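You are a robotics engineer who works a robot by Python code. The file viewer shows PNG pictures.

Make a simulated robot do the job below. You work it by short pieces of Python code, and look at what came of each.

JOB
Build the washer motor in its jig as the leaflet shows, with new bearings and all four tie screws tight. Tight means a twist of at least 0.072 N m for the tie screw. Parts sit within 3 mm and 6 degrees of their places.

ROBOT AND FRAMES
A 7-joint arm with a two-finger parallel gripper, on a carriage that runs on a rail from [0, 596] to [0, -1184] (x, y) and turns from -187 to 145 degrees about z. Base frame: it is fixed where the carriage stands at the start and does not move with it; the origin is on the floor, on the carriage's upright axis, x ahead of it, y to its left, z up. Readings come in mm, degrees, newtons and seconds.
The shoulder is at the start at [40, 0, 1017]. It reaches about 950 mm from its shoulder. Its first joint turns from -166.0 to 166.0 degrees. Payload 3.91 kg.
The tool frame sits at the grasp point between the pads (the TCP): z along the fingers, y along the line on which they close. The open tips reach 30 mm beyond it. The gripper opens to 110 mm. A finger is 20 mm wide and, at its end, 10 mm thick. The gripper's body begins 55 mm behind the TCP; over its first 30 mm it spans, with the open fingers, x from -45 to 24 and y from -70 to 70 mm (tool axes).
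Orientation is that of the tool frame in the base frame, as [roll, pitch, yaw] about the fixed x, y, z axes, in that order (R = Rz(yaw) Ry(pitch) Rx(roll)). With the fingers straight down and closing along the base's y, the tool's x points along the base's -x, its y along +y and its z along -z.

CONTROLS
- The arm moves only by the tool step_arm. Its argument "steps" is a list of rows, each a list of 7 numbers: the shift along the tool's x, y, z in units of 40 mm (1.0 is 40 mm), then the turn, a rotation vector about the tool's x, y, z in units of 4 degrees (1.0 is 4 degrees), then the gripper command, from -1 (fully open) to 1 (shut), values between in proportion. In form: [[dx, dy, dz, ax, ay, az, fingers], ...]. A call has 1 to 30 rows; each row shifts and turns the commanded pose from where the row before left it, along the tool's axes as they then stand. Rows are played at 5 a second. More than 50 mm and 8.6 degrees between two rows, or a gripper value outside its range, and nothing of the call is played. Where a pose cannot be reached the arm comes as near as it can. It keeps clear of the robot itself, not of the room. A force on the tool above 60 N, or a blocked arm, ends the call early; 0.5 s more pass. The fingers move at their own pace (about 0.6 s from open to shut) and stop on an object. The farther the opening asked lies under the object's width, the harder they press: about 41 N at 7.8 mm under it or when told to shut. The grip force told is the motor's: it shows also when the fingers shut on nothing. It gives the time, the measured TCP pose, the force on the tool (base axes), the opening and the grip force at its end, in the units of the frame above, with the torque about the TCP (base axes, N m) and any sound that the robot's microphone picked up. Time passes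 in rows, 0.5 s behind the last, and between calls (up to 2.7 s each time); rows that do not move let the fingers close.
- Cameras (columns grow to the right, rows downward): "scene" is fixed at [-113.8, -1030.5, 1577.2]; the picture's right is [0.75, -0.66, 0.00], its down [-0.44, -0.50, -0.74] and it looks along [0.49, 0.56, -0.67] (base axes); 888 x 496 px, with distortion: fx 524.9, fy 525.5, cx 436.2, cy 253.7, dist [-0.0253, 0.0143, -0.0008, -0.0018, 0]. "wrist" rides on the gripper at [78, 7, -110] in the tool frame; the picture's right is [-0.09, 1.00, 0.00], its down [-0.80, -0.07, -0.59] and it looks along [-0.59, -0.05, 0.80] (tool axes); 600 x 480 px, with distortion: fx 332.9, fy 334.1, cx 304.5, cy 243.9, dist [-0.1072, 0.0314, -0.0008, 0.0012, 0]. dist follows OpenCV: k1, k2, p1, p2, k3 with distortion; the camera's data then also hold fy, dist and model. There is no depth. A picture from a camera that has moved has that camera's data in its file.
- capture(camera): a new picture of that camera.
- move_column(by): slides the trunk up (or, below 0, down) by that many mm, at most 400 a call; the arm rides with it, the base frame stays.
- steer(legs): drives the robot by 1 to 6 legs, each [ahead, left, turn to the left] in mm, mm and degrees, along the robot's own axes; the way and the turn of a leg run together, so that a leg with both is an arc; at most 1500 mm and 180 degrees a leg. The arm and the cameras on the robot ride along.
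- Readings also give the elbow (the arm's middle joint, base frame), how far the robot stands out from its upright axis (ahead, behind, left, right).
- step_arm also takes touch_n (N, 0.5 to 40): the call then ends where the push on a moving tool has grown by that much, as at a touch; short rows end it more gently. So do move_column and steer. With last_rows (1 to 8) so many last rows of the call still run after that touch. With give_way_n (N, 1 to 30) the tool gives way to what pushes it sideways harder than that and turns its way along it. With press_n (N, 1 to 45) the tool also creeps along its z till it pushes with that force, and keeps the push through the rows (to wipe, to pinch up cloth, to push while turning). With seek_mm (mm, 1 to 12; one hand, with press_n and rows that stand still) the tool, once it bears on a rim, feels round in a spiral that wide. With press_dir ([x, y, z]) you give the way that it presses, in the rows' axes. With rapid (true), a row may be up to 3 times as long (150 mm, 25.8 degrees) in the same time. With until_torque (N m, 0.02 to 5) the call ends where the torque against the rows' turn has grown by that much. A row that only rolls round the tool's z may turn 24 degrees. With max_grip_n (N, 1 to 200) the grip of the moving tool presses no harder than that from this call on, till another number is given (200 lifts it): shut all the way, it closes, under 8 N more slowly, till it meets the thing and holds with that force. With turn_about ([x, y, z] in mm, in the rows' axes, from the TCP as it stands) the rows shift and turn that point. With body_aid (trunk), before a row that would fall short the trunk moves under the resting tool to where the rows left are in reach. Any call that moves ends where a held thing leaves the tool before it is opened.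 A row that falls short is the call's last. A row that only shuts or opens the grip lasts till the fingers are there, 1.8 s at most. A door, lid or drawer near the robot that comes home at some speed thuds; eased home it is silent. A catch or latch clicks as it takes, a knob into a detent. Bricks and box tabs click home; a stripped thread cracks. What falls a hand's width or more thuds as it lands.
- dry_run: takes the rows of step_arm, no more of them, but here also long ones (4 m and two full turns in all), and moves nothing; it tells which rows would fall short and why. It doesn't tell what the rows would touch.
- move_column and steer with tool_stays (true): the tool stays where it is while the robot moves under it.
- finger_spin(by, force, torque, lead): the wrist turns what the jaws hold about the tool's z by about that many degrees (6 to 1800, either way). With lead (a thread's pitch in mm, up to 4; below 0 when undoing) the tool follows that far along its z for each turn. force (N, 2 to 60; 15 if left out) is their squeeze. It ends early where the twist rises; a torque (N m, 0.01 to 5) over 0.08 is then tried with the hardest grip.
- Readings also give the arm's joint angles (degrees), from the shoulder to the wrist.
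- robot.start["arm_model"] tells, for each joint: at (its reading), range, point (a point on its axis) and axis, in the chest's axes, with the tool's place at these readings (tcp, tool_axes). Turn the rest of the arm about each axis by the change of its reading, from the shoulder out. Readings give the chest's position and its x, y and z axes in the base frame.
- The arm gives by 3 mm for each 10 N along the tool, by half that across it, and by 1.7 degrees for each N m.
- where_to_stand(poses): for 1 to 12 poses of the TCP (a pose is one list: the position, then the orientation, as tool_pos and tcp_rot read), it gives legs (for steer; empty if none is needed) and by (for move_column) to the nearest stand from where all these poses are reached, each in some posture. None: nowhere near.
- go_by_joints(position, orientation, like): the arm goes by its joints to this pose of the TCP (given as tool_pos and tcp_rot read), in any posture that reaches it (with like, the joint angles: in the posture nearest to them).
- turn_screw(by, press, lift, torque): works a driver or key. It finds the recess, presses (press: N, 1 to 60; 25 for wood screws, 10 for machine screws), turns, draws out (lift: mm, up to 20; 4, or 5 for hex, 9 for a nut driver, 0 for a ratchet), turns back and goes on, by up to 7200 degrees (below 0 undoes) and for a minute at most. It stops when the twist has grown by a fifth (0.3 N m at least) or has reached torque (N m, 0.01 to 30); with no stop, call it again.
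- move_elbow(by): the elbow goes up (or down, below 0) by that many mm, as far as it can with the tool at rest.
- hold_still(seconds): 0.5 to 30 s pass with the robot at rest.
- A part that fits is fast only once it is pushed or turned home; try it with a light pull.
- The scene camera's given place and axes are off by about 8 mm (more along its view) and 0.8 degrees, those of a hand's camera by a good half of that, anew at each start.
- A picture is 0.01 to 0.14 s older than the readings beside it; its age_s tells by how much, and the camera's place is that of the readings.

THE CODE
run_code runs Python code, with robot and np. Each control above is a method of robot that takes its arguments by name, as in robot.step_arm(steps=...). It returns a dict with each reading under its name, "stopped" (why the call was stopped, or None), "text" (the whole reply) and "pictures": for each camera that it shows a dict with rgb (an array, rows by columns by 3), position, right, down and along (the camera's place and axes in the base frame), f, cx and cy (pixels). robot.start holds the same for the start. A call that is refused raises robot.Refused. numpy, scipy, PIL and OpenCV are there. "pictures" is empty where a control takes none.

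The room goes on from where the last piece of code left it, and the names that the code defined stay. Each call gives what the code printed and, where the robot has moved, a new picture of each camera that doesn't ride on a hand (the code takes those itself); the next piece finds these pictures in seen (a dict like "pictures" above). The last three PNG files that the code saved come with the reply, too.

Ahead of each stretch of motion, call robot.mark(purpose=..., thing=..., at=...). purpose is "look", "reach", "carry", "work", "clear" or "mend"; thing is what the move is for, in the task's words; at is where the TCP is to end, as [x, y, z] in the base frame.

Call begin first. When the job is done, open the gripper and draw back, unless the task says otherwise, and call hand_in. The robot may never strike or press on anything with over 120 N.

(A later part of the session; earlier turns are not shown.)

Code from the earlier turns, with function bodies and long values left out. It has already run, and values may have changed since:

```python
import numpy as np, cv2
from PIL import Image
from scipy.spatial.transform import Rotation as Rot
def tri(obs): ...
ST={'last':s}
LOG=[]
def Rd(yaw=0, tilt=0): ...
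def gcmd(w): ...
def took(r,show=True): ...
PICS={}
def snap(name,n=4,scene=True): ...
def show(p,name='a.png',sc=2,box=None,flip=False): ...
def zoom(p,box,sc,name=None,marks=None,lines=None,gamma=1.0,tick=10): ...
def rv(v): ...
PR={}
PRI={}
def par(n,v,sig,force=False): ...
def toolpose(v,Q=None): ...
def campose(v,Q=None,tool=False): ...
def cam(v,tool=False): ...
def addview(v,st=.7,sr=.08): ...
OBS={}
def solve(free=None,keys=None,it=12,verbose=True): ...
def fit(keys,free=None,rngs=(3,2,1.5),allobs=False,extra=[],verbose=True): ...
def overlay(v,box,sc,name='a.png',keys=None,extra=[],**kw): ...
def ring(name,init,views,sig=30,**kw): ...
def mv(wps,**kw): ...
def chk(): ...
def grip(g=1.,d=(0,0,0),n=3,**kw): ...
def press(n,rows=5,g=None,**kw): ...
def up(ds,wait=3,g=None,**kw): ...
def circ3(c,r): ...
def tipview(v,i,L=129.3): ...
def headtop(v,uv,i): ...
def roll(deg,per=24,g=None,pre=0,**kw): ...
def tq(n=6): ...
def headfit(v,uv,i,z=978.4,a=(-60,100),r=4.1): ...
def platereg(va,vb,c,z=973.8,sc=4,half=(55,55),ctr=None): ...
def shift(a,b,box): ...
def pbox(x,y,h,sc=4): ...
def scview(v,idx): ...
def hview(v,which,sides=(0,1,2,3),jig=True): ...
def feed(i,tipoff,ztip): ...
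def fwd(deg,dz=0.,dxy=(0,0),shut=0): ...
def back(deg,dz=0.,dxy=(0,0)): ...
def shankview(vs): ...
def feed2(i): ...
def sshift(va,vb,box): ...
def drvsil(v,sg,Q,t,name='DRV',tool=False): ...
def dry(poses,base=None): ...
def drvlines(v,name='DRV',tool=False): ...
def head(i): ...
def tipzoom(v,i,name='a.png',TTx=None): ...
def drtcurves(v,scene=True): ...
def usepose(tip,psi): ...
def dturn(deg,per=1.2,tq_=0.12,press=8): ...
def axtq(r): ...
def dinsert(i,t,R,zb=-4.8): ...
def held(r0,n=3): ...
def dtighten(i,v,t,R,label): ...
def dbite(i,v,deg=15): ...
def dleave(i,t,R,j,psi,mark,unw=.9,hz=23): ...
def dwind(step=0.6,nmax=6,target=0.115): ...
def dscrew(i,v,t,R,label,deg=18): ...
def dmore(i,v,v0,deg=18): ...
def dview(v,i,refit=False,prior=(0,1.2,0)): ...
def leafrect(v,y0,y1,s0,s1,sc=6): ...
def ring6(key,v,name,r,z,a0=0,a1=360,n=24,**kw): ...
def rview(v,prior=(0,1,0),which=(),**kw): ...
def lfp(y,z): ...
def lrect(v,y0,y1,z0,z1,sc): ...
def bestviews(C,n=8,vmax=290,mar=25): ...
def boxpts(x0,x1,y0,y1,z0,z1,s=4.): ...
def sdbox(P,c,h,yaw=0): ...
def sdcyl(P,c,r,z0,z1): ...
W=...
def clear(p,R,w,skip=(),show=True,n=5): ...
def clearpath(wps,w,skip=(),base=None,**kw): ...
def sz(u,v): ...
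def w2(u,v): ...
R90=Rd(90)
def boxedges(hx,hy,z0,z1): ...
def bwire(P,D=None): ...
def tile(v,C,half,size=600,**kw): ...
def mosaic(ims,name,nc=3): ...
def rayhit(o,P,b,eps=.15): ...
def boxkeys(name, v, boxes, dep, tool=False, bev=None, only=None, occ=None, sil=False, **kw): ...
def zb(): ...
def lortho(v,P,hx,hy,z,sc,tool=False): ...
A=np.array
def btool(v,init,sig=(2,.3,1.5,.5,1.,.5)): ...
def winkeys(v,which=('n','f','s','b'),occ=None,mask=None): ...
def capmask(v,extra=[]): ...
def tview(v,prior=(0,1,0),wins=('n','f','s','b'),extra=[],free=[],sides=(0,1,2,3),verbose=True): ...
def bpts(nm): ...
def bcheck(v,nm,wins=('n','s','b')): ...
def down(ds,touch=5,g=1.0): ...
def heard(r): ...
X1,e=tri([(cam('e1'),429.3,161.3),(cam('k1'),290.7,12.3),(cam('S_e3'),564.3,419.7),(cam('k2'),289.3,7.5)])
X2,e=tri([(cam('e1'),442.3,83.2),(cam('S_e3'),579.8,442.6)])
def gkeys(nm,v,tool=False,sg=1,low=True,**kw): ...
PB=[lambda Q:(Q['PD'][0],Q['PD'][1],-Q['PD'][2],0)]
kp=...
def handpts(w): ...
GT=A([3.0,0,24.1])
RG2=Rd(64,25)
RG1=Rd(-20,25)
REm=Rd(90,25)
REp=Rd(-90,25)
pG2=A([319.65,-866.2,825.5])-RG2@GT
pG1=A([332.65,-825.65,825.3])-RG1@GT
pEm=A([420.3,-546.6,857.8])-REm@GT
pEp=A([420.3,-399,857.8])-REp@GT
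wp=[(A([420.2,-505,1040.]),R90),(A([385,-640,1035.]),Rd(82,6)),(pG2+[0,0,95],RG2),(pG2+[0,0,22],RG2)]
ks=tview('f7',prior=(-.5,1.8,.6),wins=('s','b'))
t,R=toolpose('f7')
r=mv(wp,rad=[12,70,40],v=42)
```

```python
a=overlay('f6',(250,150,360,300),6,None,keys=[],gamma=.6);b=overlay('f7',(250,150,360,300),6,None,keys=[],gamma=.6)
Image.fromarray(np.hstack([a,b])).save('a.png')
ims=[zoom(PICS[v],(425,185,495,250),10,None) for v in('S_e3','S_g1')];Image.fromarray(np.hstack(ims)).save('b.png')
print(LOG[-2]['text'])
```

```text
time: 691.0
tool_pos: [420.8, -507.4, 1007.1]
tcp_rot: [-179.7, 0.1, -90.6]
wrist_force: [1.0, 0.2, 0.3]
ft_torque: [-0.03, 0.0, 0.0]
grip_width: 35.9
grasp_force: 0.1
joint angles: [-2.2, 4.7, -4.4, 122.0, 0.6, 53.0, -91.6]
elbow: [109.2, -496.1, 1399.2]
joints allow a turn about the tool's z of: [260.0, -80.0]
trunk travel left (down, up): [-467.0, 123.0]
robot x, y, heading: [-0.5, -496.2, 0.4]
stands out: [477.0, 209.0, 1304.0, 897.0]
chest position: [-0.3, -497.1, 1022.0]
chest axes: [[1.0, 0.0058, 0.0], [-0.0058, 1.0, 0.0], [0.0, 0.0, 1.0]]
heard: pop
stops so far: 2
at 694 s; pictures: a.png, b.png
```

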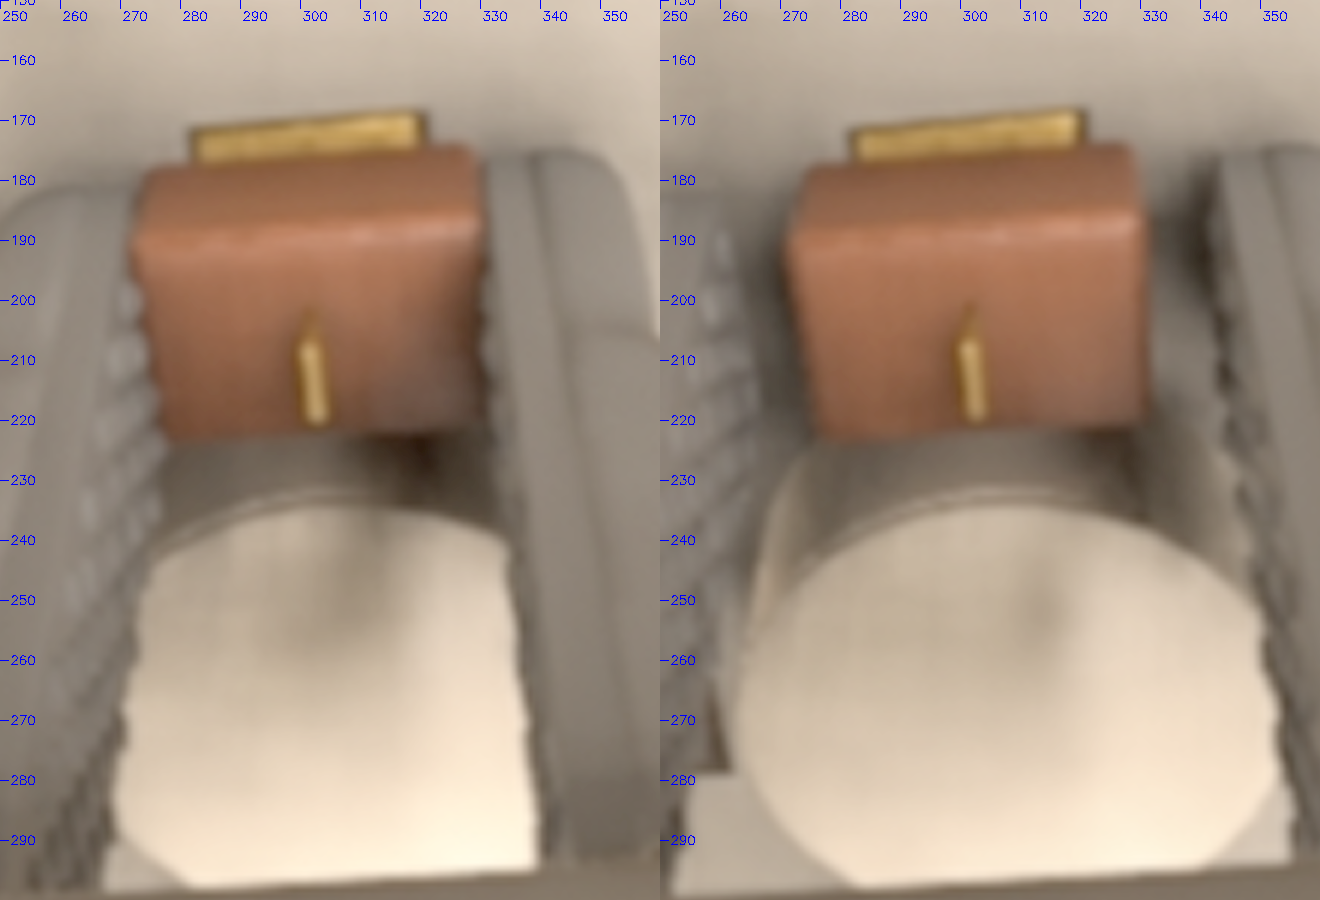

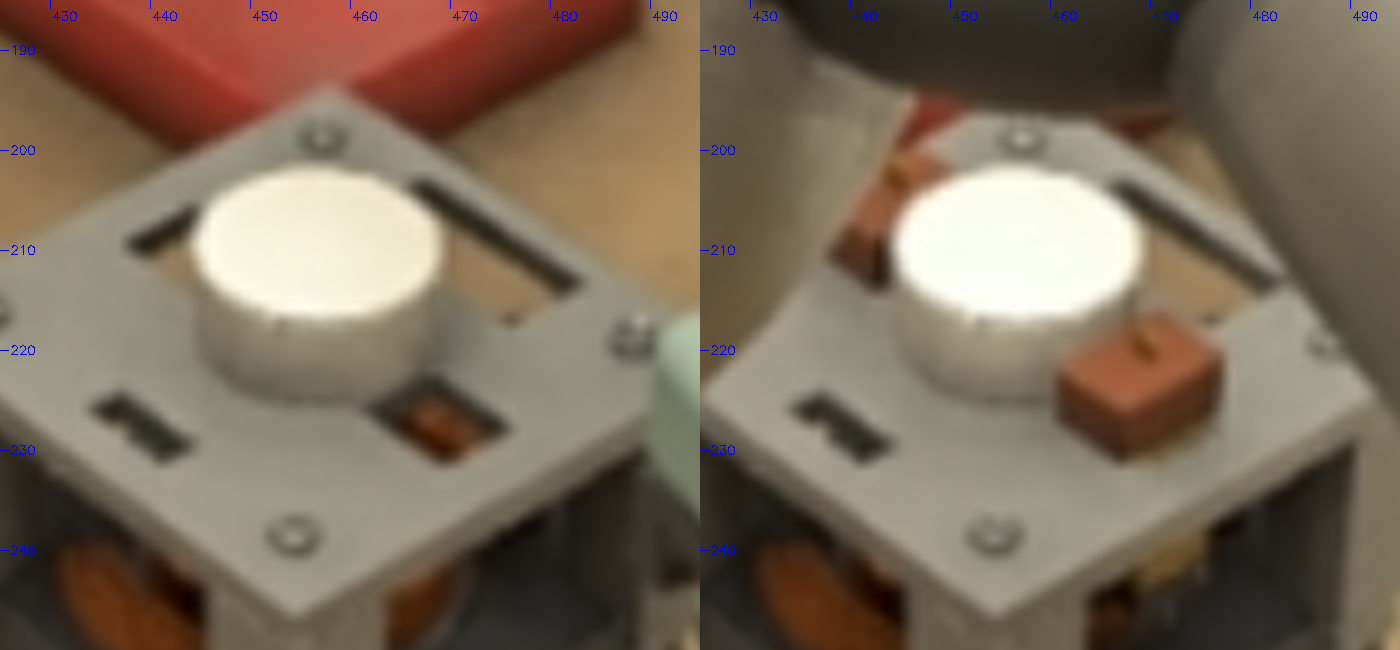

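```python
wp=[(pG2+[0,0,95],RG2),(A([385,-640,1035.]),Rd(82,6)),(A([420.0,-505.6,1042.]),R90),(A([420.0,-505.6,1024.]),R90)]
clearpath(wp,36,rad=[40,70,14])
robot.mark(purpose='mend',thing='carbon brush',at=[420.4,-505.5,1007])
r=mv(wp,rad=[40,70,14],v=42);print(heard(r))
snap('f8',scene=False);ks=tview('f8',prior=(0,1.8,.6),wins=('s','b'));t,R=toolpose('f8');print(t,np.degrees(Rot.from_matrix(R@R90.T).as_rotvec()))
overlay('f8',(170,60,420,290),4.5,'a.png');
```

```text
top (6.1, 'tip', [420.0, -506.0, 1024.0])
   bB (7.3, 'tip', [420.0, -506.0, 1024.0])
   heads (18.0, 'tip', [420.0, -506.0, 1024.0])
   motor (20.0, 'tip', [420.0, -506.0, 1024.0])
   plug (20.7, 'tip', [316.0, -873.0, 881.0])
   g2 (25.3, 'tip', [316.0, -873.0, 881.0])
t 697.8 pos [420.4, -507.3, 1024.2] rot [-179.9, -0.1, -90.2] F [0.4, 0.3, -0.2] T [-0.03, -0.02, 0.01] w 35.9 gf 0.1 stop None
   > joints allow a turn about the tool's z of: [260.0, -80.0]
   > stops so far: 2
[]
v_f8 [ 0.64  1.32  0.78  0.01 -0.02  0.04] +- [0.12 0.13 0.2  0.08 0.08 0.07]
[ 420.3  -505.47 1024.42] [-0.13 -0.2  -0.12]
at 698 s; pictures: scene, a.png
```

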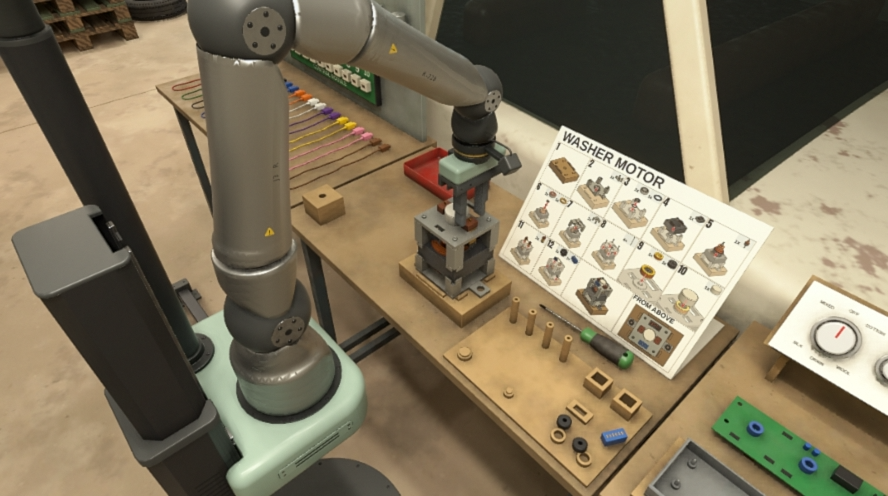

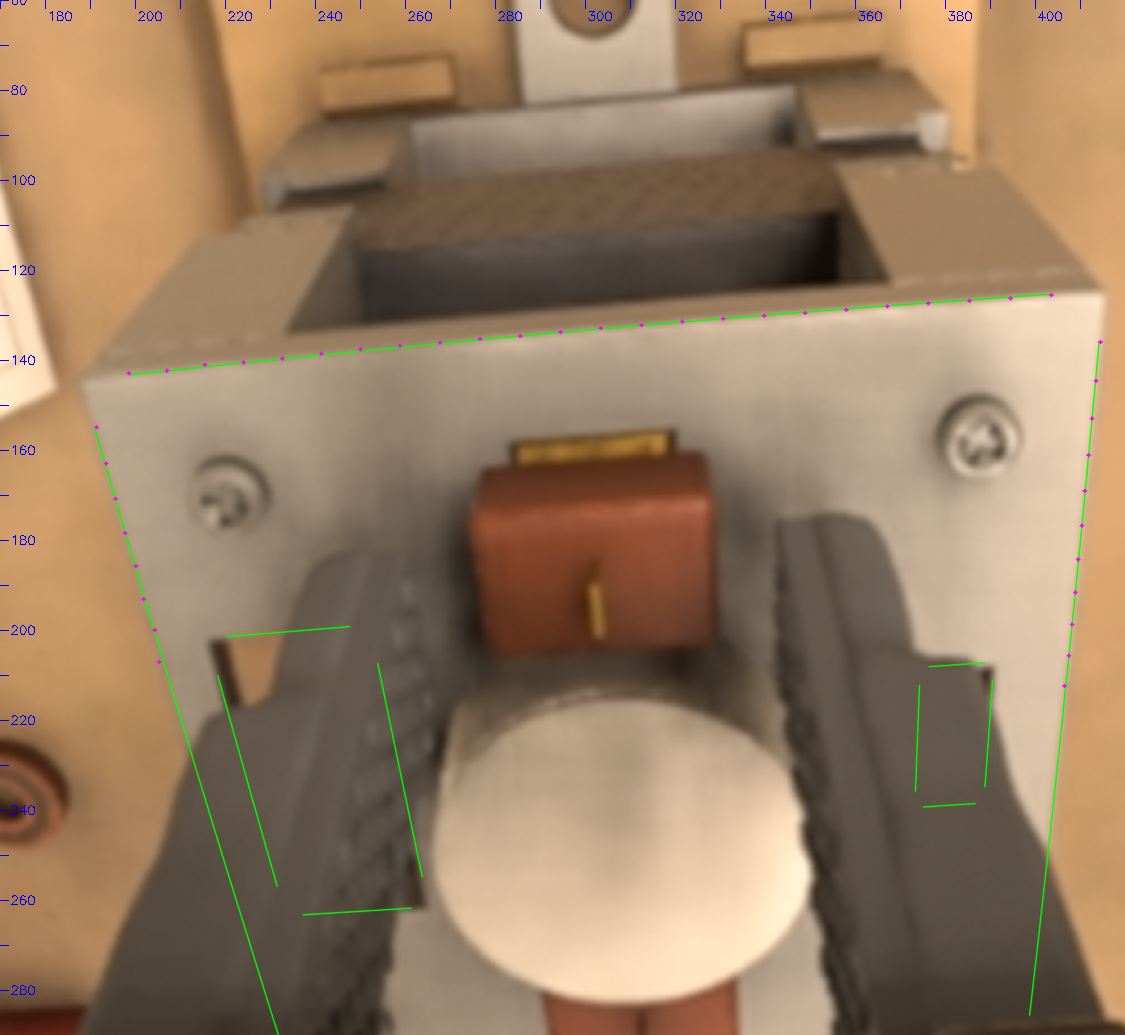

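```python
ST['cmd']=(t,R90)
r=mv([(t+[0.1,0,-17.2],R90)],v=10,w_open=32)
r=grip(1.0,n=3);print(heard(r))
r=up([2,4,4,2],wait=0);print(heard(r))
t,R=bcheck('f9','BTf2',wins=('s','b'))
```

```text
t 698.9 pos [421.1, -506.0, 1005.9] rot [-179.9, -0.1, -90.2] F [-0.5, -0.5, 0.1] T [0.03, 0.01, 0.01] w 31.7 gf 0.0 stop None
   > joints allow a turn about the tool's z of: [260.0, -80.0]
   > stops so far: 2
t 699.8 pos [421.2, -506.0, 1006.1] rot [-179.6, 0.0, -90.4] F [0.6, 0.5, 0.9] T [-0.01, -0.09, 0.02] w 24.7 gf 41.0 stop None
   > mean force: [0.12, 0.02, 0.38]
   > joints allow a turn about the tool's z of: [260.0, -80.0]
   > heard: snap
   > stops so far: 2
['heard: snap']
t 700.9 pos [420.5, -507.9, 1019.0] rot [-179.8, -0.1, -90.3] F [0.7, 0.2, -0.3] T [-0.02, 0.01, 0.03] w 24.7 gf 41.1 stop None
   > joints allow a turn about the tool's z of: [260.0, -80.0]
   > heard: pop
   > stops so far: 2
['heard: pop']
v_f9 [ 0.85  2.08  0.33  0.01 -0.03  0.07] +- [0.11 0.12 0.18 0.08 0.08 0.07]
tool [ 420.74 -505.21 1019.49] [-0.02 -0.12 -0.1 ]
BTf9 [ 0.87  0.01 19.75 -0.2   1.66  0.17] +- [0.22 0.11 0.43 0.17 0.18 0.25]
BTf2 bottom rel. [  0.25 -32.9  -25.62] head [  0.28 -32.93  12.58]
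BTf9 bottom rel. [  0.07 -34.57 -25.55] head [  0.13 -33.45  12.63]
at 701 s; pictures: scene, a.png
```

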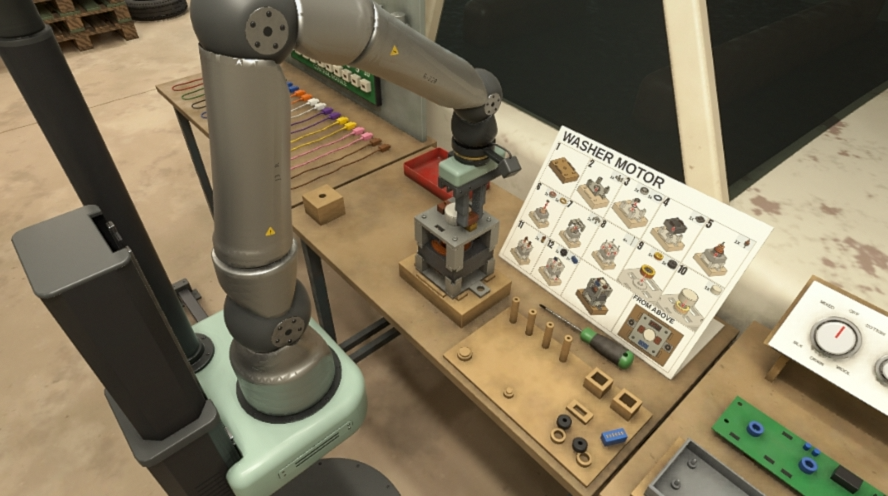

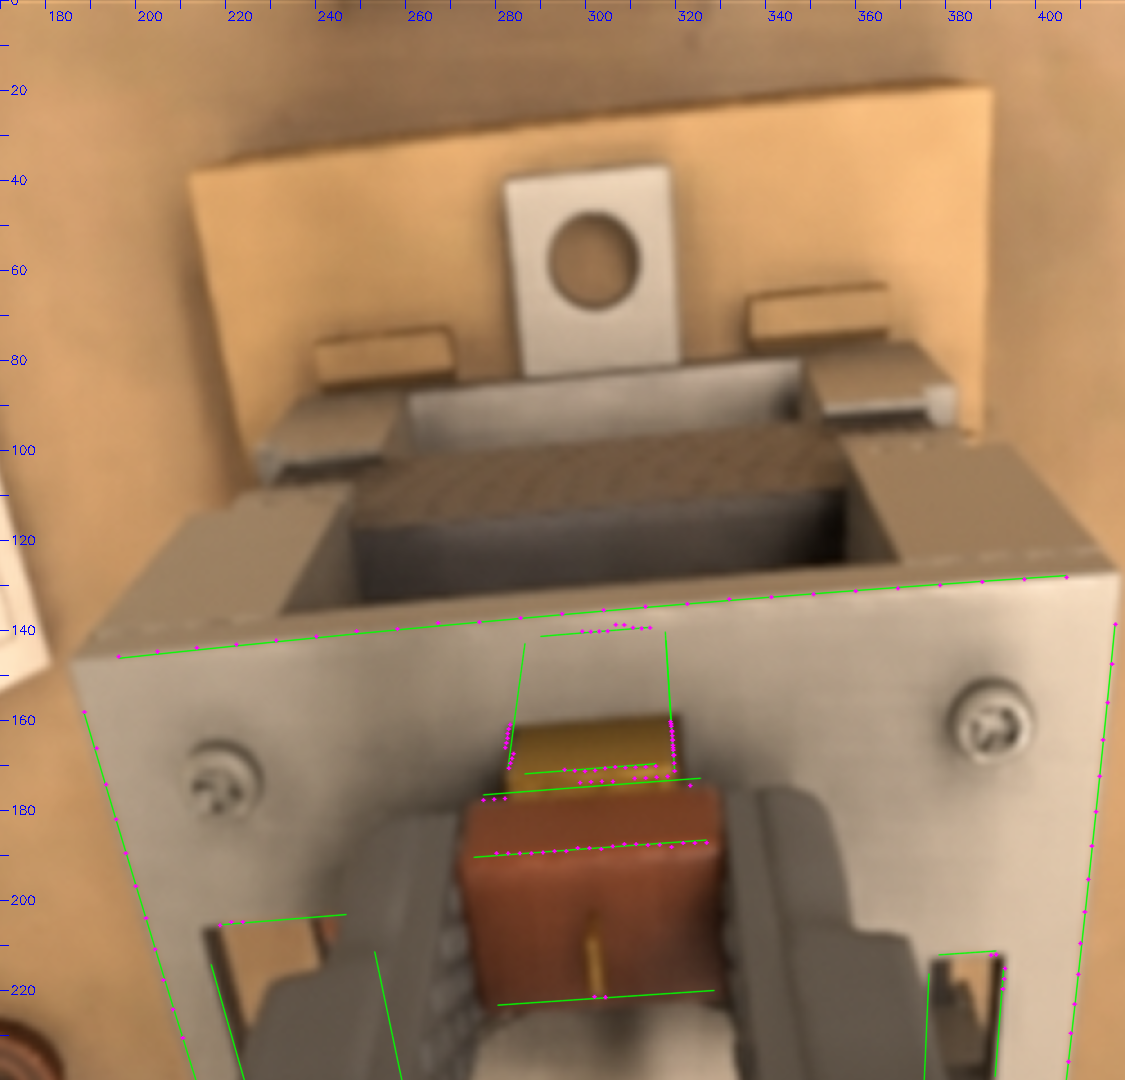

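```python
r=press(10,rows=10);print(heard(r))
t,R=bcheck('f10','BTf2',wins=('s','b'))
```

```text
t 703.1 pos [420.3, -507.5, 1007.4] rot [-179.7, 0.0, -90.4] F [-1.0, -0.3, 9.6] T [-0.01, 0.01, 0.0] w 24.7 gf 41.6 stop None
   > mean force: [-0.49, -0.13, 5.52]
   > joints allow a turn about the tool's z of: [260.0, -80.0]
   > heard: snap
   > stops so far: 2
['heard: snap']
v_f10 [ 0.22  2.14  0.09  0.   -0.03  0.08] +- [0.1  0.11 0.16 0.08 0.08 0.07]
tool [ 420.26 -504.87 1006.28] [-0.09 -0.14 -0.09]
BTf10 [ 0.62 -0.2  19.56 -0.08 -1.26  0.18] +- [0.24 0.17 0.46 0.21 0.17 0.26]
BTf2 bottom rel. [ -0.2  -32.65 -38.83] head [ -0.19 -32.63  -0.63]
BTf10 bottom rel. [ -0.06 -31.44 -38.58] head [ -0.11 -32.22  -0.39]
at 703 s; pictures: scene, a.png
```

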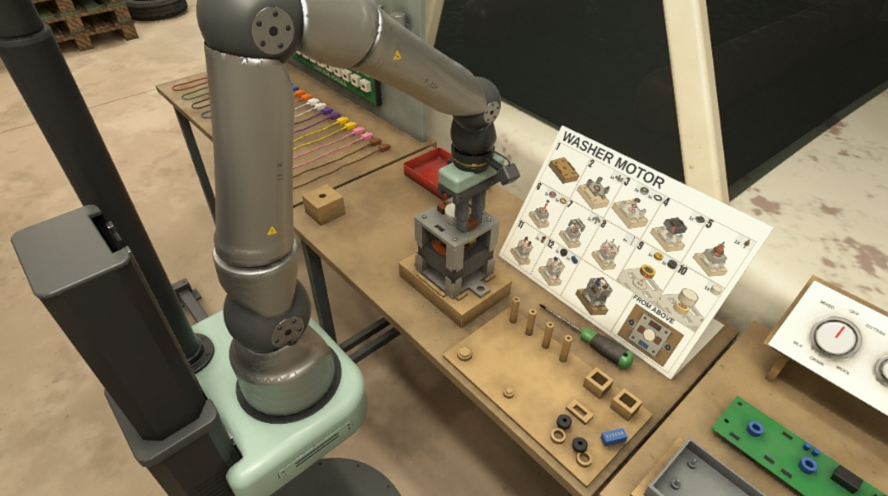

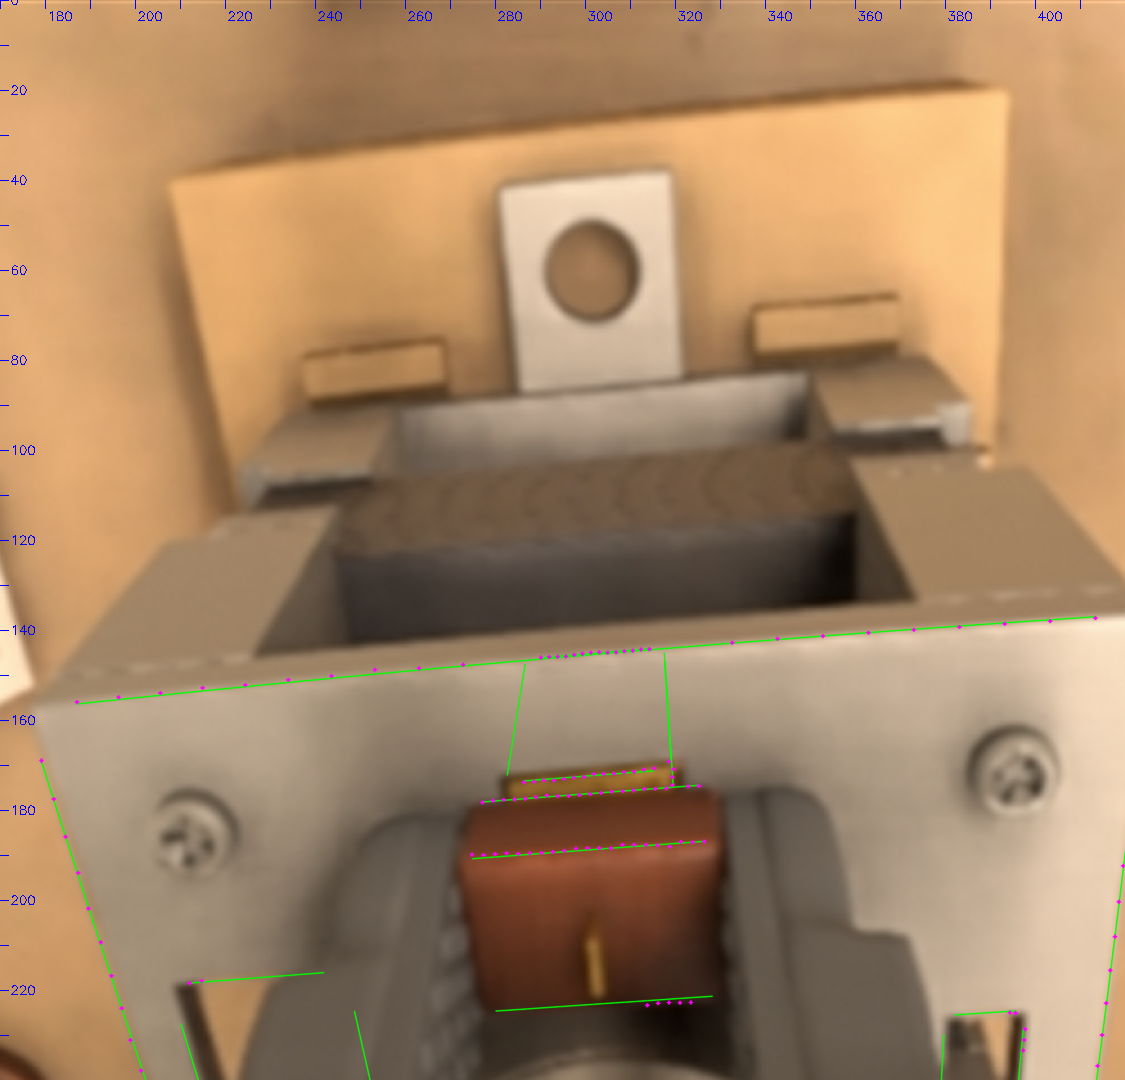

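```python
def lightpull(F,R=None,target=-1.6):
    def upw(d,n,**kw):
        Rr=ST['cmd'][1] if R is None else R
        rows=[[*map(float,Rr.T@A([0,0,d])/40),0,0,0,1.]]+[[0,0,0,0,0,0,1.]]*n
        r=took(robot.step_arm(steps=rows,**kw),False);print('  up',round(d,2),r['mean force'],r['grip_width'],heard(r));return r
    r=upw(F*0.27,3,max_grip_n=2)
    for i in range(3):
        F=r['mean force'][2]
        if F<target+0.6 or heard(r): break
        r=upw(min(2.0,max(0.5,(F-target)*0.34)),3)
    return r
r=lightpull(9.6)
```

```text
up 2.59 [-0.12, 0.1, -0.23] 25.8 []
  up 0.5 [-0.11, -0.29, 0.25] 25.8 []
  up 0.63 [0.05, -0.07, -0.2] 25.8 []
  up 0.5 [-0.37, 0.04, -2.62] 25.8 []
at 707 s; pictures: scene
```

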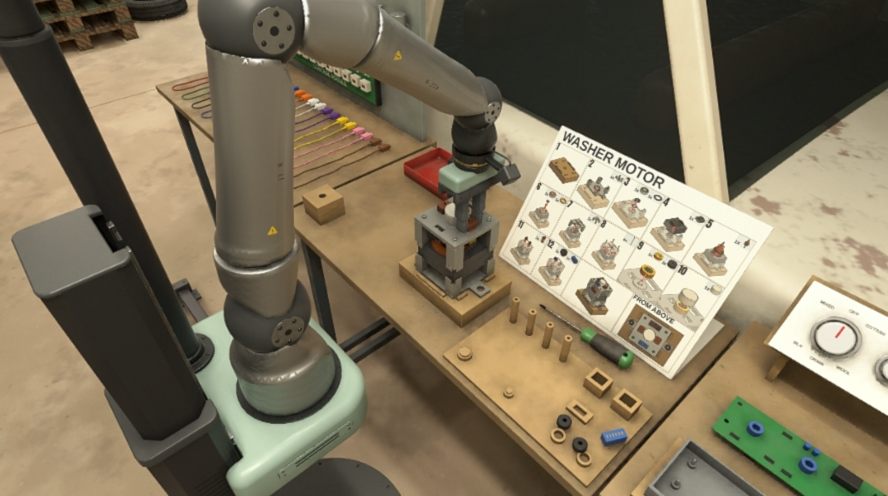

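```python
robot.mark(purpose='clear',thing='carbon brush',at=[420.2,-505,1040])
r=grip(gcmd(36),n=3);h=heard(r);print(h)
if not h:
    snap('f11',scene=False);ks=tview('f11',prior=(0,1.8,.4),wins=('s','b'));t,R=toolpose('f11');print(t);ST['cmd']=(t,R90)
    # use the earlier picture from above the grommet to refine its place
    addview('g1');PR['v_g1'][:3]=(.5,.5,0)
    for rg in[(5,3),(2,1.5)]:
        kg=gkeys('G1','g1')+gkeys('G2','g1')+boxkeys('PL','g1',PB,['PD'],bev=[.8]);fit(kg,free=['v_g1'],rngs=rg)
    allk=[k for k in OBS if k[0][:2] in('G1','G2','PL')]
    solve(['G1','G2','GD','PL','PD','v_g1','v_e2'],allk)
    print(toolpose('g1')[0])
    mosaic([tile('g1',PR['G2'][:3]-[0,0,5],22,700,keys=kg,gamma=.5),tile('g1',PR['PL'][:3]-[0,0,10],28,700,keys=kg,gamma=.5)],'a.png',2)
```

```text
t 707.8 pos [421.9, -506.7, 1007.7] rot [-180.0, 0.2, -90.3] F [-0.5, 0.6, 0.9] T [-0.01, 0.0, -0.01] w 35.8 gf 0.0 stop None
   > mean force: [-0.22, 0.01, -1.04]
   > joints allow a turn about the tool's z of: [260.0, -80.0]
   > stops so far: 2
[]
v_f11 [ 0.32  1.37  0.08  0.01 -0.02  0.05] +- [0.1  0.12 0.16 0.08 0.08 0.07]
[ 420.36 -504.96 1007.4 ]
v_g1 [ 1.91  0.86 -0.38 -0.07 -0.01  0.08] +- [0.13 0.13 0.14 0.07 0.07 0.07]
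v_g1 [ 1.81  0.83 -0.32 -0.09 -0.02  0.07] +- [0.12 0.12 0.14 0.06 0.07 0.06]
G1 [ 332.67 -825.66  825.24    0.     -0.      0.  ] +- [0.04 0.05 0.14 0.01 0.01 0.01]
G2 [ 319.5  -866.13  825.64   -0.      0.     -0.  ] +- [0.06 0.08 0.17 0.01 0.01 0.01]
GD [ 3.69  9.57 11.37  1.63  9.45] +- [0.04 0.04 0.06 0.15 0.17]
PL [ 367.41 -893.81  831.02   -0.02   -0.    -27.73] +- [0.03 0.04 0.09 0.05 0.05 0.14]
PD [17.75  7.89 15.81 10.    4.   22.  ] +- [0.03 0.03 0.13 0.1  0.1  1.  ]
v_g1 [ 1.63  0.59 -0.18 -0.03 -0.03  0.04] +- [0.15 0.15 0.16 0.07 0.07 0.07]
v_e2 [ 1.19 -0.07  0.4   0.02 -0.03  0.01] +- [0.09 0.11 0.22 0.07 0.08 0.05]
[ 315.26 -873.22  869.4 ]
at 708 s; pictures: scene, a.png
```

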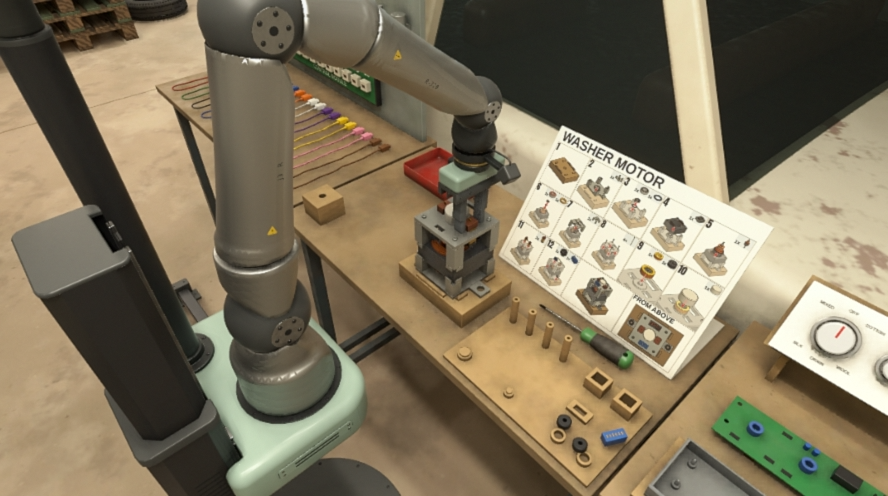

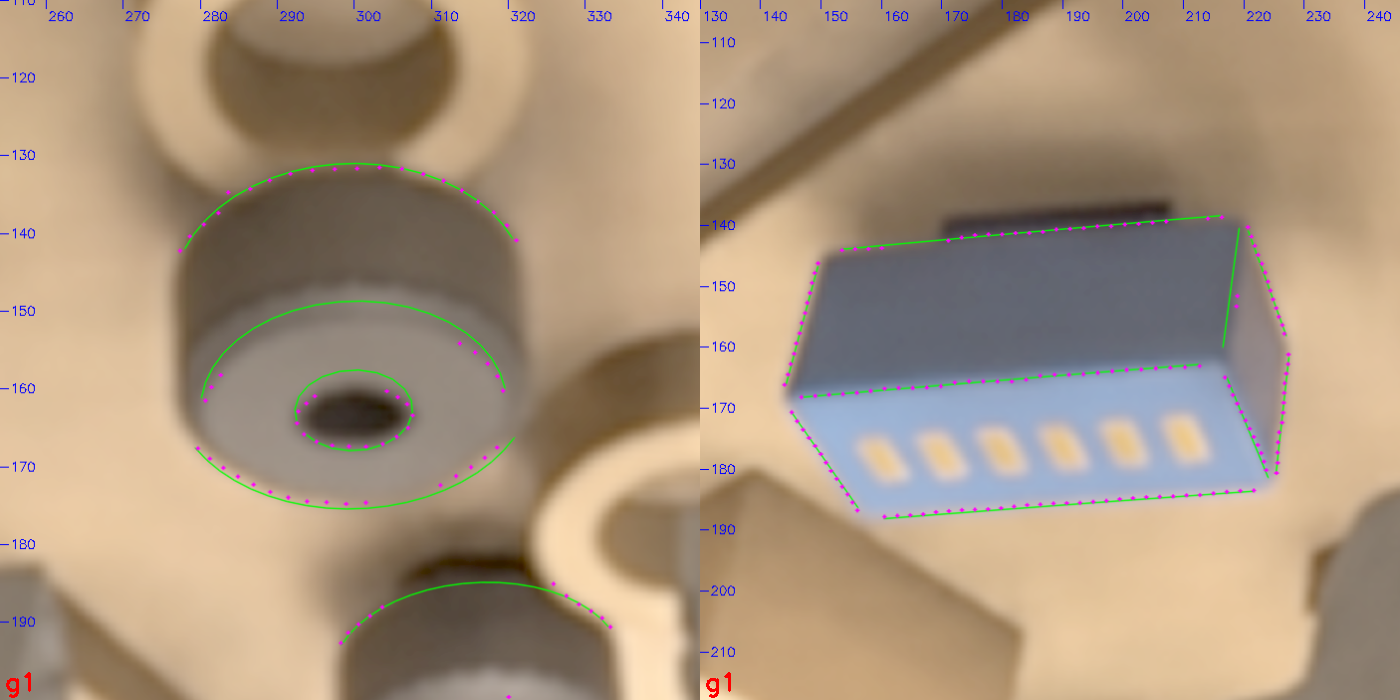

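```python
PRI['G2']=(PR['G2'].copy(),A([2,2,2,15,15,.01]));PRI['G1']=(PR['G1'].copy(),A([2,2,2,5,5,.01]))
PR['G2'][3:5]=(-5,3)
for rg in[(3,2),(2,1.5),(1.5,1.5)]:
    kg=[]
    for v in('e1','e2','g1','S_e3'): kg+=gkeys('G2',v)
    for v in('e1','e2','g1','k1','k2','S_e3'): kg+=gkeys('G1',v,low=v[0]!='k')
    fit(kg,free=['G1','G2','GD'],rngs=rg,verbose=rg[0]==1.5)
def stem(nm,L=17.3,r=7): 
    P=PR[nm];a=np.radians(np.arange(0,361,15));return P[:3]+(rv(P[3:6])@np.stack([r*np.cos(a),r*np.sin(a),np.full_like(a,-L)])).T
mosaic([tile(v,PR[n][:3]-[0,0,5],22,500,keys=[k for k in kg if k[0][:2]==n],gamma=.5,extra=[stem(n)]) for n in('G2','G1') for v in('g1','e1','S_e3')],'a.png')
print(stem('G2')[:,2].min(),stem('G2')[:,2].max(),stem('G2').mean(0))
kr=ring('RNG2',[311.5,-882.6,815,12],['g1','e1','e2'],sig=A([3,3,2,1]),pol=-1);fit(kr,free=['RNG2'],rngs=(4,2,1.5))
kr=ring('RNG1',[312,-831.8,815,12],['g1','e1','e2'],sig=A([3,3,2,1]),pol=-1);fit(kr,free=['RNG1'],rngs=(4,2,1.5))
```

```text
G1 [ 332.68 -825.68  825.28   -0.18   -0.36    0.  ] +- [0.04 0.04 0.1  0.65 0.58 0.01]
G2 [ 319.65 -866.21  826.06   -6.32    2.61   -0.  ] +- [0.05 0.06 0.11 0.61 0.51 0.01]
GD [ 3.7   9.63 11.3   1.27  9.8 ] +- [0.03 0.04 0.05 0.18 0.14]
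808.0571336481399 809.7103216477698 [ 319.14 -868.12  808.87]
RNG2 [ 310.47 -883.06  816.29   11.32] +- [0.08 0.11 0.18 0.06]
RNG1 [ 310.48 -833.15  816.6    11.35] +- [0.09 0.16 0.2  0.07]
at 708 s; pictures: a.png
```

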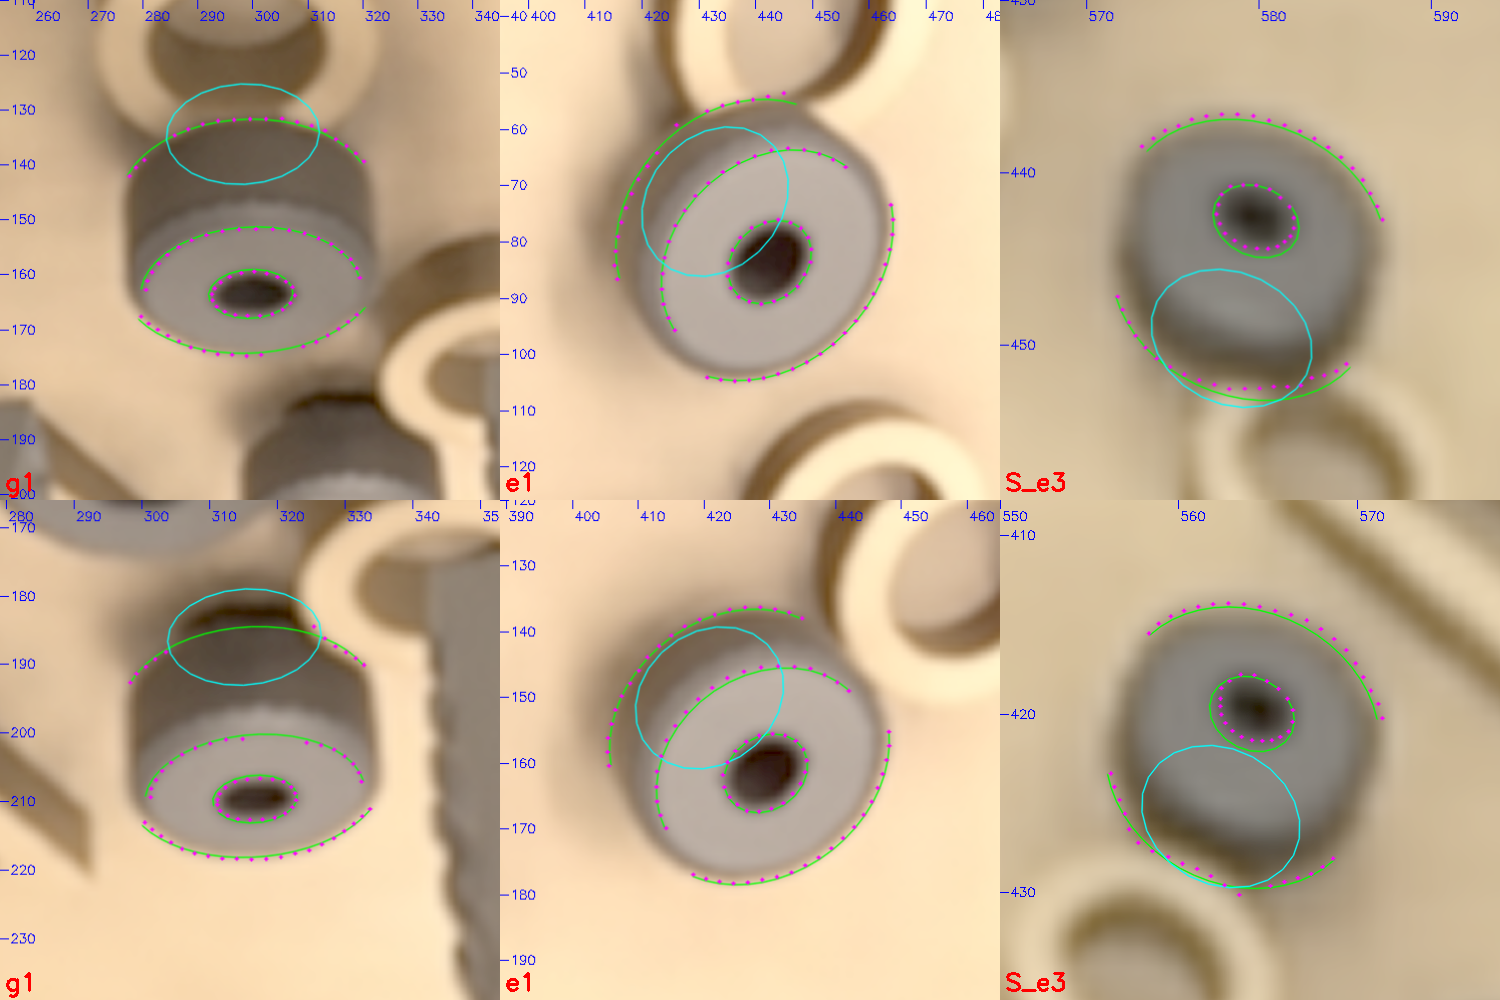

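```python
W['rings']=lambda P:np.minimum(sdcyl(P,(310.5,-833.15),11.5,808,816.6),sdcyl(P,(310.5,-883.1),11.5,808,816.5))
RG2=rv(PR['G2'][3:6])@Rd(66,25);pG2=PR['G2'][:3]-RG2@GT;print(pG2)
clear(pG2,RG2,34,n=6);clear(pG2,RG2,21.5,n=6,skip=('g2',))
for yaw in(-20,0,10,20): 
    Rr=Rd(yaw,25);print(yaw,end=' ');clear(PR['G1'][:3]-Rr@GT,Rr,34,skip=('g1','g2','plug'),n=3)
wp=[(A([420.3,-505,1040.]),R90),(A([385,-640,1035.]),Rd(82,5)),(pG2+[0.8,0.3,95],RG2),(pG2+[0.8,0.3,17],RG2)]
clearpath(wp,34,rad=[12,70,40])
robot.mark(purpose='reach',thing='grommet',at=[float(x) for x in pG2])
r=mv(wp,rad=[12,70,40],v=42,max_grip_n=200);print(heard(r))
snap('g2');chk()
addview('g2');PR['v_g2'][:3]=(1,.5,0)
for rg in[(6,3),(2,1.5)]:
    kg=gkeys('G1','g2')+gkeys('G2','g2')+boxkeys('PL','g2',PB,['PD'],bev=[.8]);fit(kg,free=['v_g2'],rngs=rg)
t,R=toolpose('g2');print(t,pG2-t,np.degrees(Rot.from_matrix(R@RG2.T).as_rotvec()))
overlay('g2',(130,100,370,260),6,'a.png',gamma=.6);
```

```text
[ 317.68 -870.44  849.89]
[(5.6, 'tip', 'g2'), (7.7, 'tip', 'rings'), (9.8, 'tip', 'plug'), (10.2, 'tip', 'board'), (13.5, 'fing', 'plug'), (18.6, 'tip', 'table')]
[(5.8, 'tip', 'rings'), (10.2, 'tip', 'board'), (16.0, 'tip', 'plug'), (16.5, 'fing', 'plug'), (17.4, 'tip', 'g1'), (18.6, 'tip', 'table')]
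-20 [(3.1, 'tip', 'rings'), (9.0, 'tip', 'board'), (11.5, 'tip', 'frame')]
0 [(8.6, 'tip', 'rings'), (9.0, 'tip', 'board'), (16.4, 'tip', 'frame')]
10 [(9.0, 'tip', 'board'), (11.4, 'tip', 'rings'), (13.3, 'tip', 'frame')]
20 [(9.0, 'tip', 'board'), (11.2, 'tip', 'frame'), (13.4, 'tip', 'rings')]
   bB (3.8, 'tip', [420.0, -505.0, 1018.0])
   top (5.2, 'tip', [420.0, -505.0, 1018.0])
   plug (10.3, 'tip', [318.0, -870.0, 867.0])
   g2 (11.2, 'tip', [318.0, -870.0, 867.0])
   motor (13.8, 'tip', [420.0, -505.0, 1018.0])
   heads (13.9, 'tip', [420.0, -505.0, 1018.0])
t 711.2 pos [316.6, -870.8, 865.4] rot [-179.7, 18.5, -114.0] F [1.0, -0.3, -0.4] T [0.0, 0.02, -0.02] w 35.8 gf 0.1 stop None
   > joints allow a turn about the tool's z of: [350.0, -100.0]
   > stops so far: 2
[]
  cmd [ 318.48 -870.14  866.89] pic-cmd [-3.42 -1.42 -1.53] rot [0.17 0.01 0.13] read-cmd [-1.88 -0.66 -1.49]
v_g2 [ 1.47  0.85 -0.75  0.02 -0.02  0.04] +- [0.11 0.11 0.13 0.06 0.07 0.06]
v_g2 [ 1.48  0.86 -0.76  0.02 -0.02  0.04] +- [0.1  0.1  0.13 0.06 0.07 0.06]
[ 316.54 -870.7   864.6 ] [  1.14   0.27 -14.7 ] [ 0.19 -0.01  0.17]
at 711 s; pictures: scene, a.png
```

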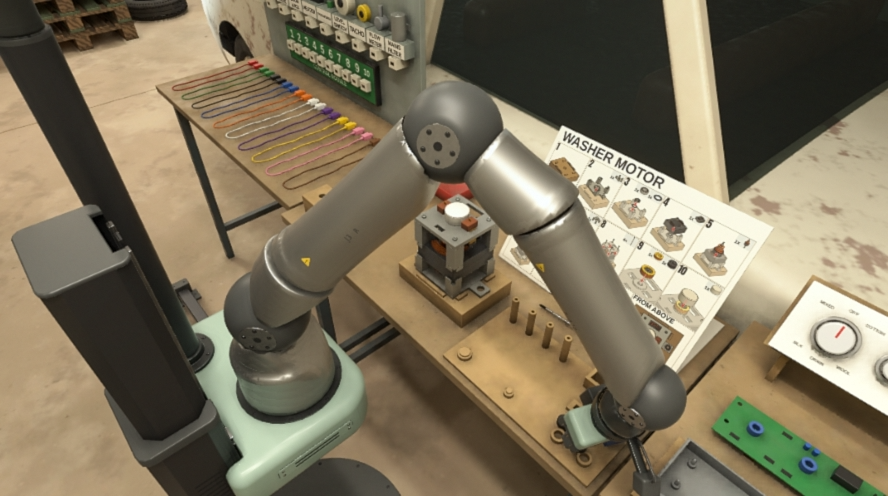

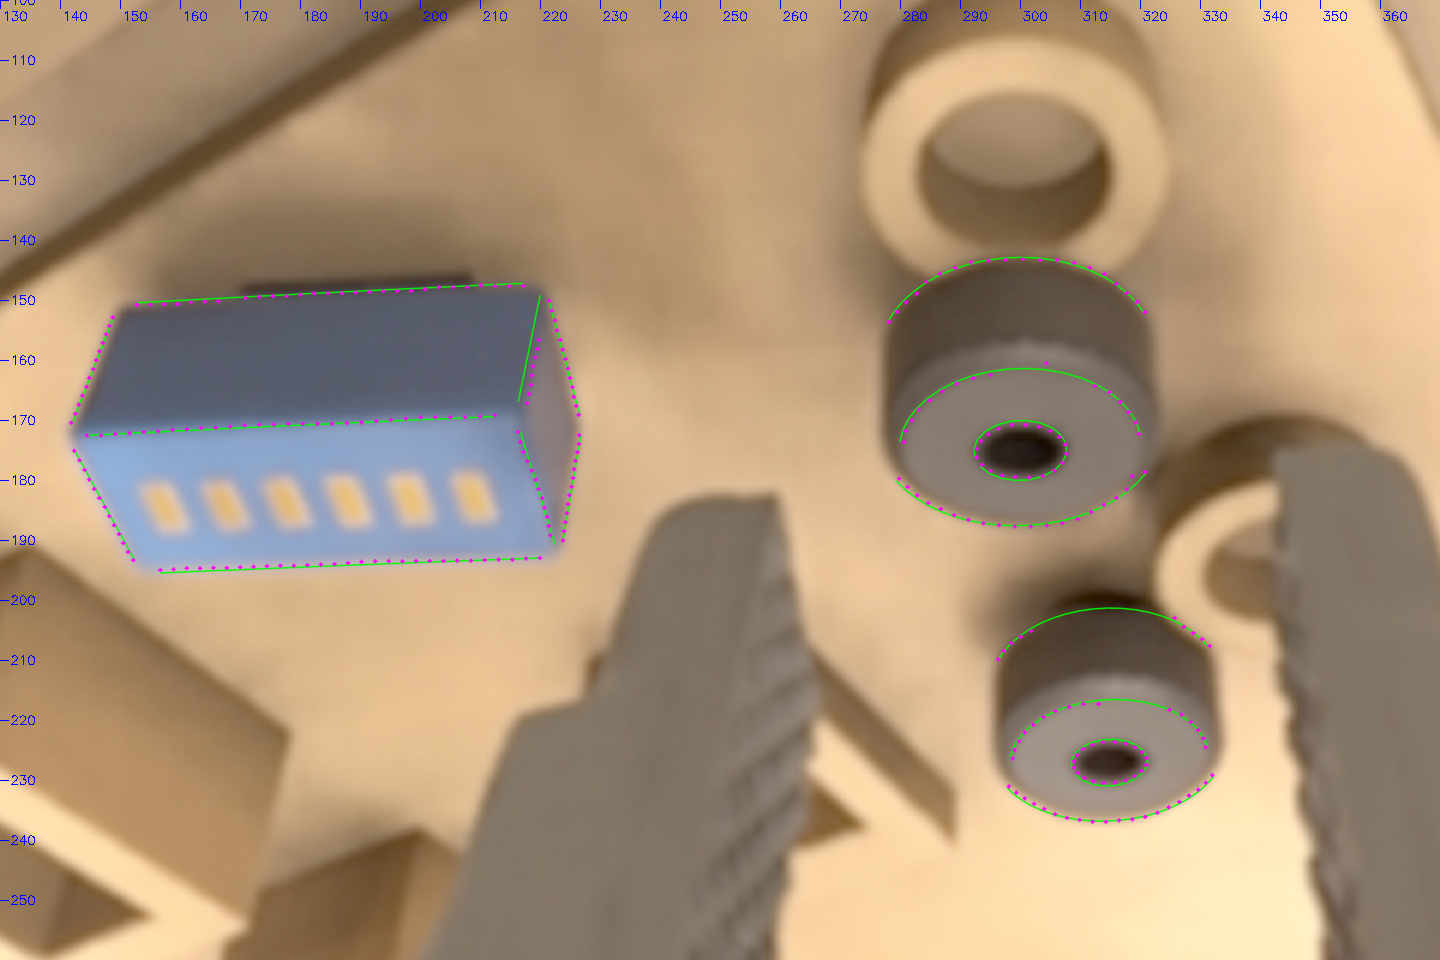

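```python
ST['cmd']=(t,RG2)
r=mv([(pG2,RG2)],v=10,w_open=31)
def gview(v,names,prior=(1.3,.7,-.5),plug=True):
    addview(v);PR['v_'+v][:3]=prior
    for rg in[(5,3),(2,1.5)]:
        kg=[]
        for n in names: kg+=gkeys(n,v)
        if plug: kg+=boxkeys('PL',v,PB,['PD'],bev=[.8])
        fit(kg,free=['v_'+v],rngs=rg,verbose=rg[0]==2)
    return toolpose(v)
snap('g3',scene=False);t,R=gview('g3',['G1','G2']);gt=R.T@(PR['G2'][:3]-t);print('top in tool',gt,'low corner below top',(30-gt[2])*.906+(10-gt[0])*.423)
overlay('g3',(130,100,370,280),5,'a.png',gamma=.6)
lc=(30-gt[2])*.906+(10-gt[0])*.423
if 7.5<lc<9.0 and abs(gt[1])<1.5 and abs(gt[0]-3)<1.5:
    r=grip(1.0,n=3);snap('g4',scene=False);overlay_=zoom(PICS['g4'],(255,140,355,240),9,'b.png',gamma=.6)
```

```text
t 712.2 pos [317.9, -872.5, 851.6] rot [-179.9, 18.5, -114.3] F [0.4, -0.5, -0.2] T [0.04, -0.01, -0.03] w 30.8 gf 0.1 stop None
   > joints allow a turn about the tool's z of: [350.0, -100.0]
   > stops so far: 2
v_g3 [ 0.93  1.27 -1.4  -0.04 -0.04  0.08] +- [0.1  0.1  0.12 0.06 0.07 0.06]
top in tool [ 3.2   0.78 24.52] low corner below top 7.842076556329512
t 713.1 pos [317.9, -872.5, 851.6] rot [-179.9, 18.5, -114.3] F [0.2, 0.1, -0.2] T [-0.02, 0.0, 0.0] w 21.4 gf 41.4 stop None
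   > mean force: [0.24, 0.31, 0.25]
   > joints allow a turn about the tool's z of: [350.0, -100.0]
   > stops so far: 2
at 713 s; pictures: scene, a.png, b.png
```

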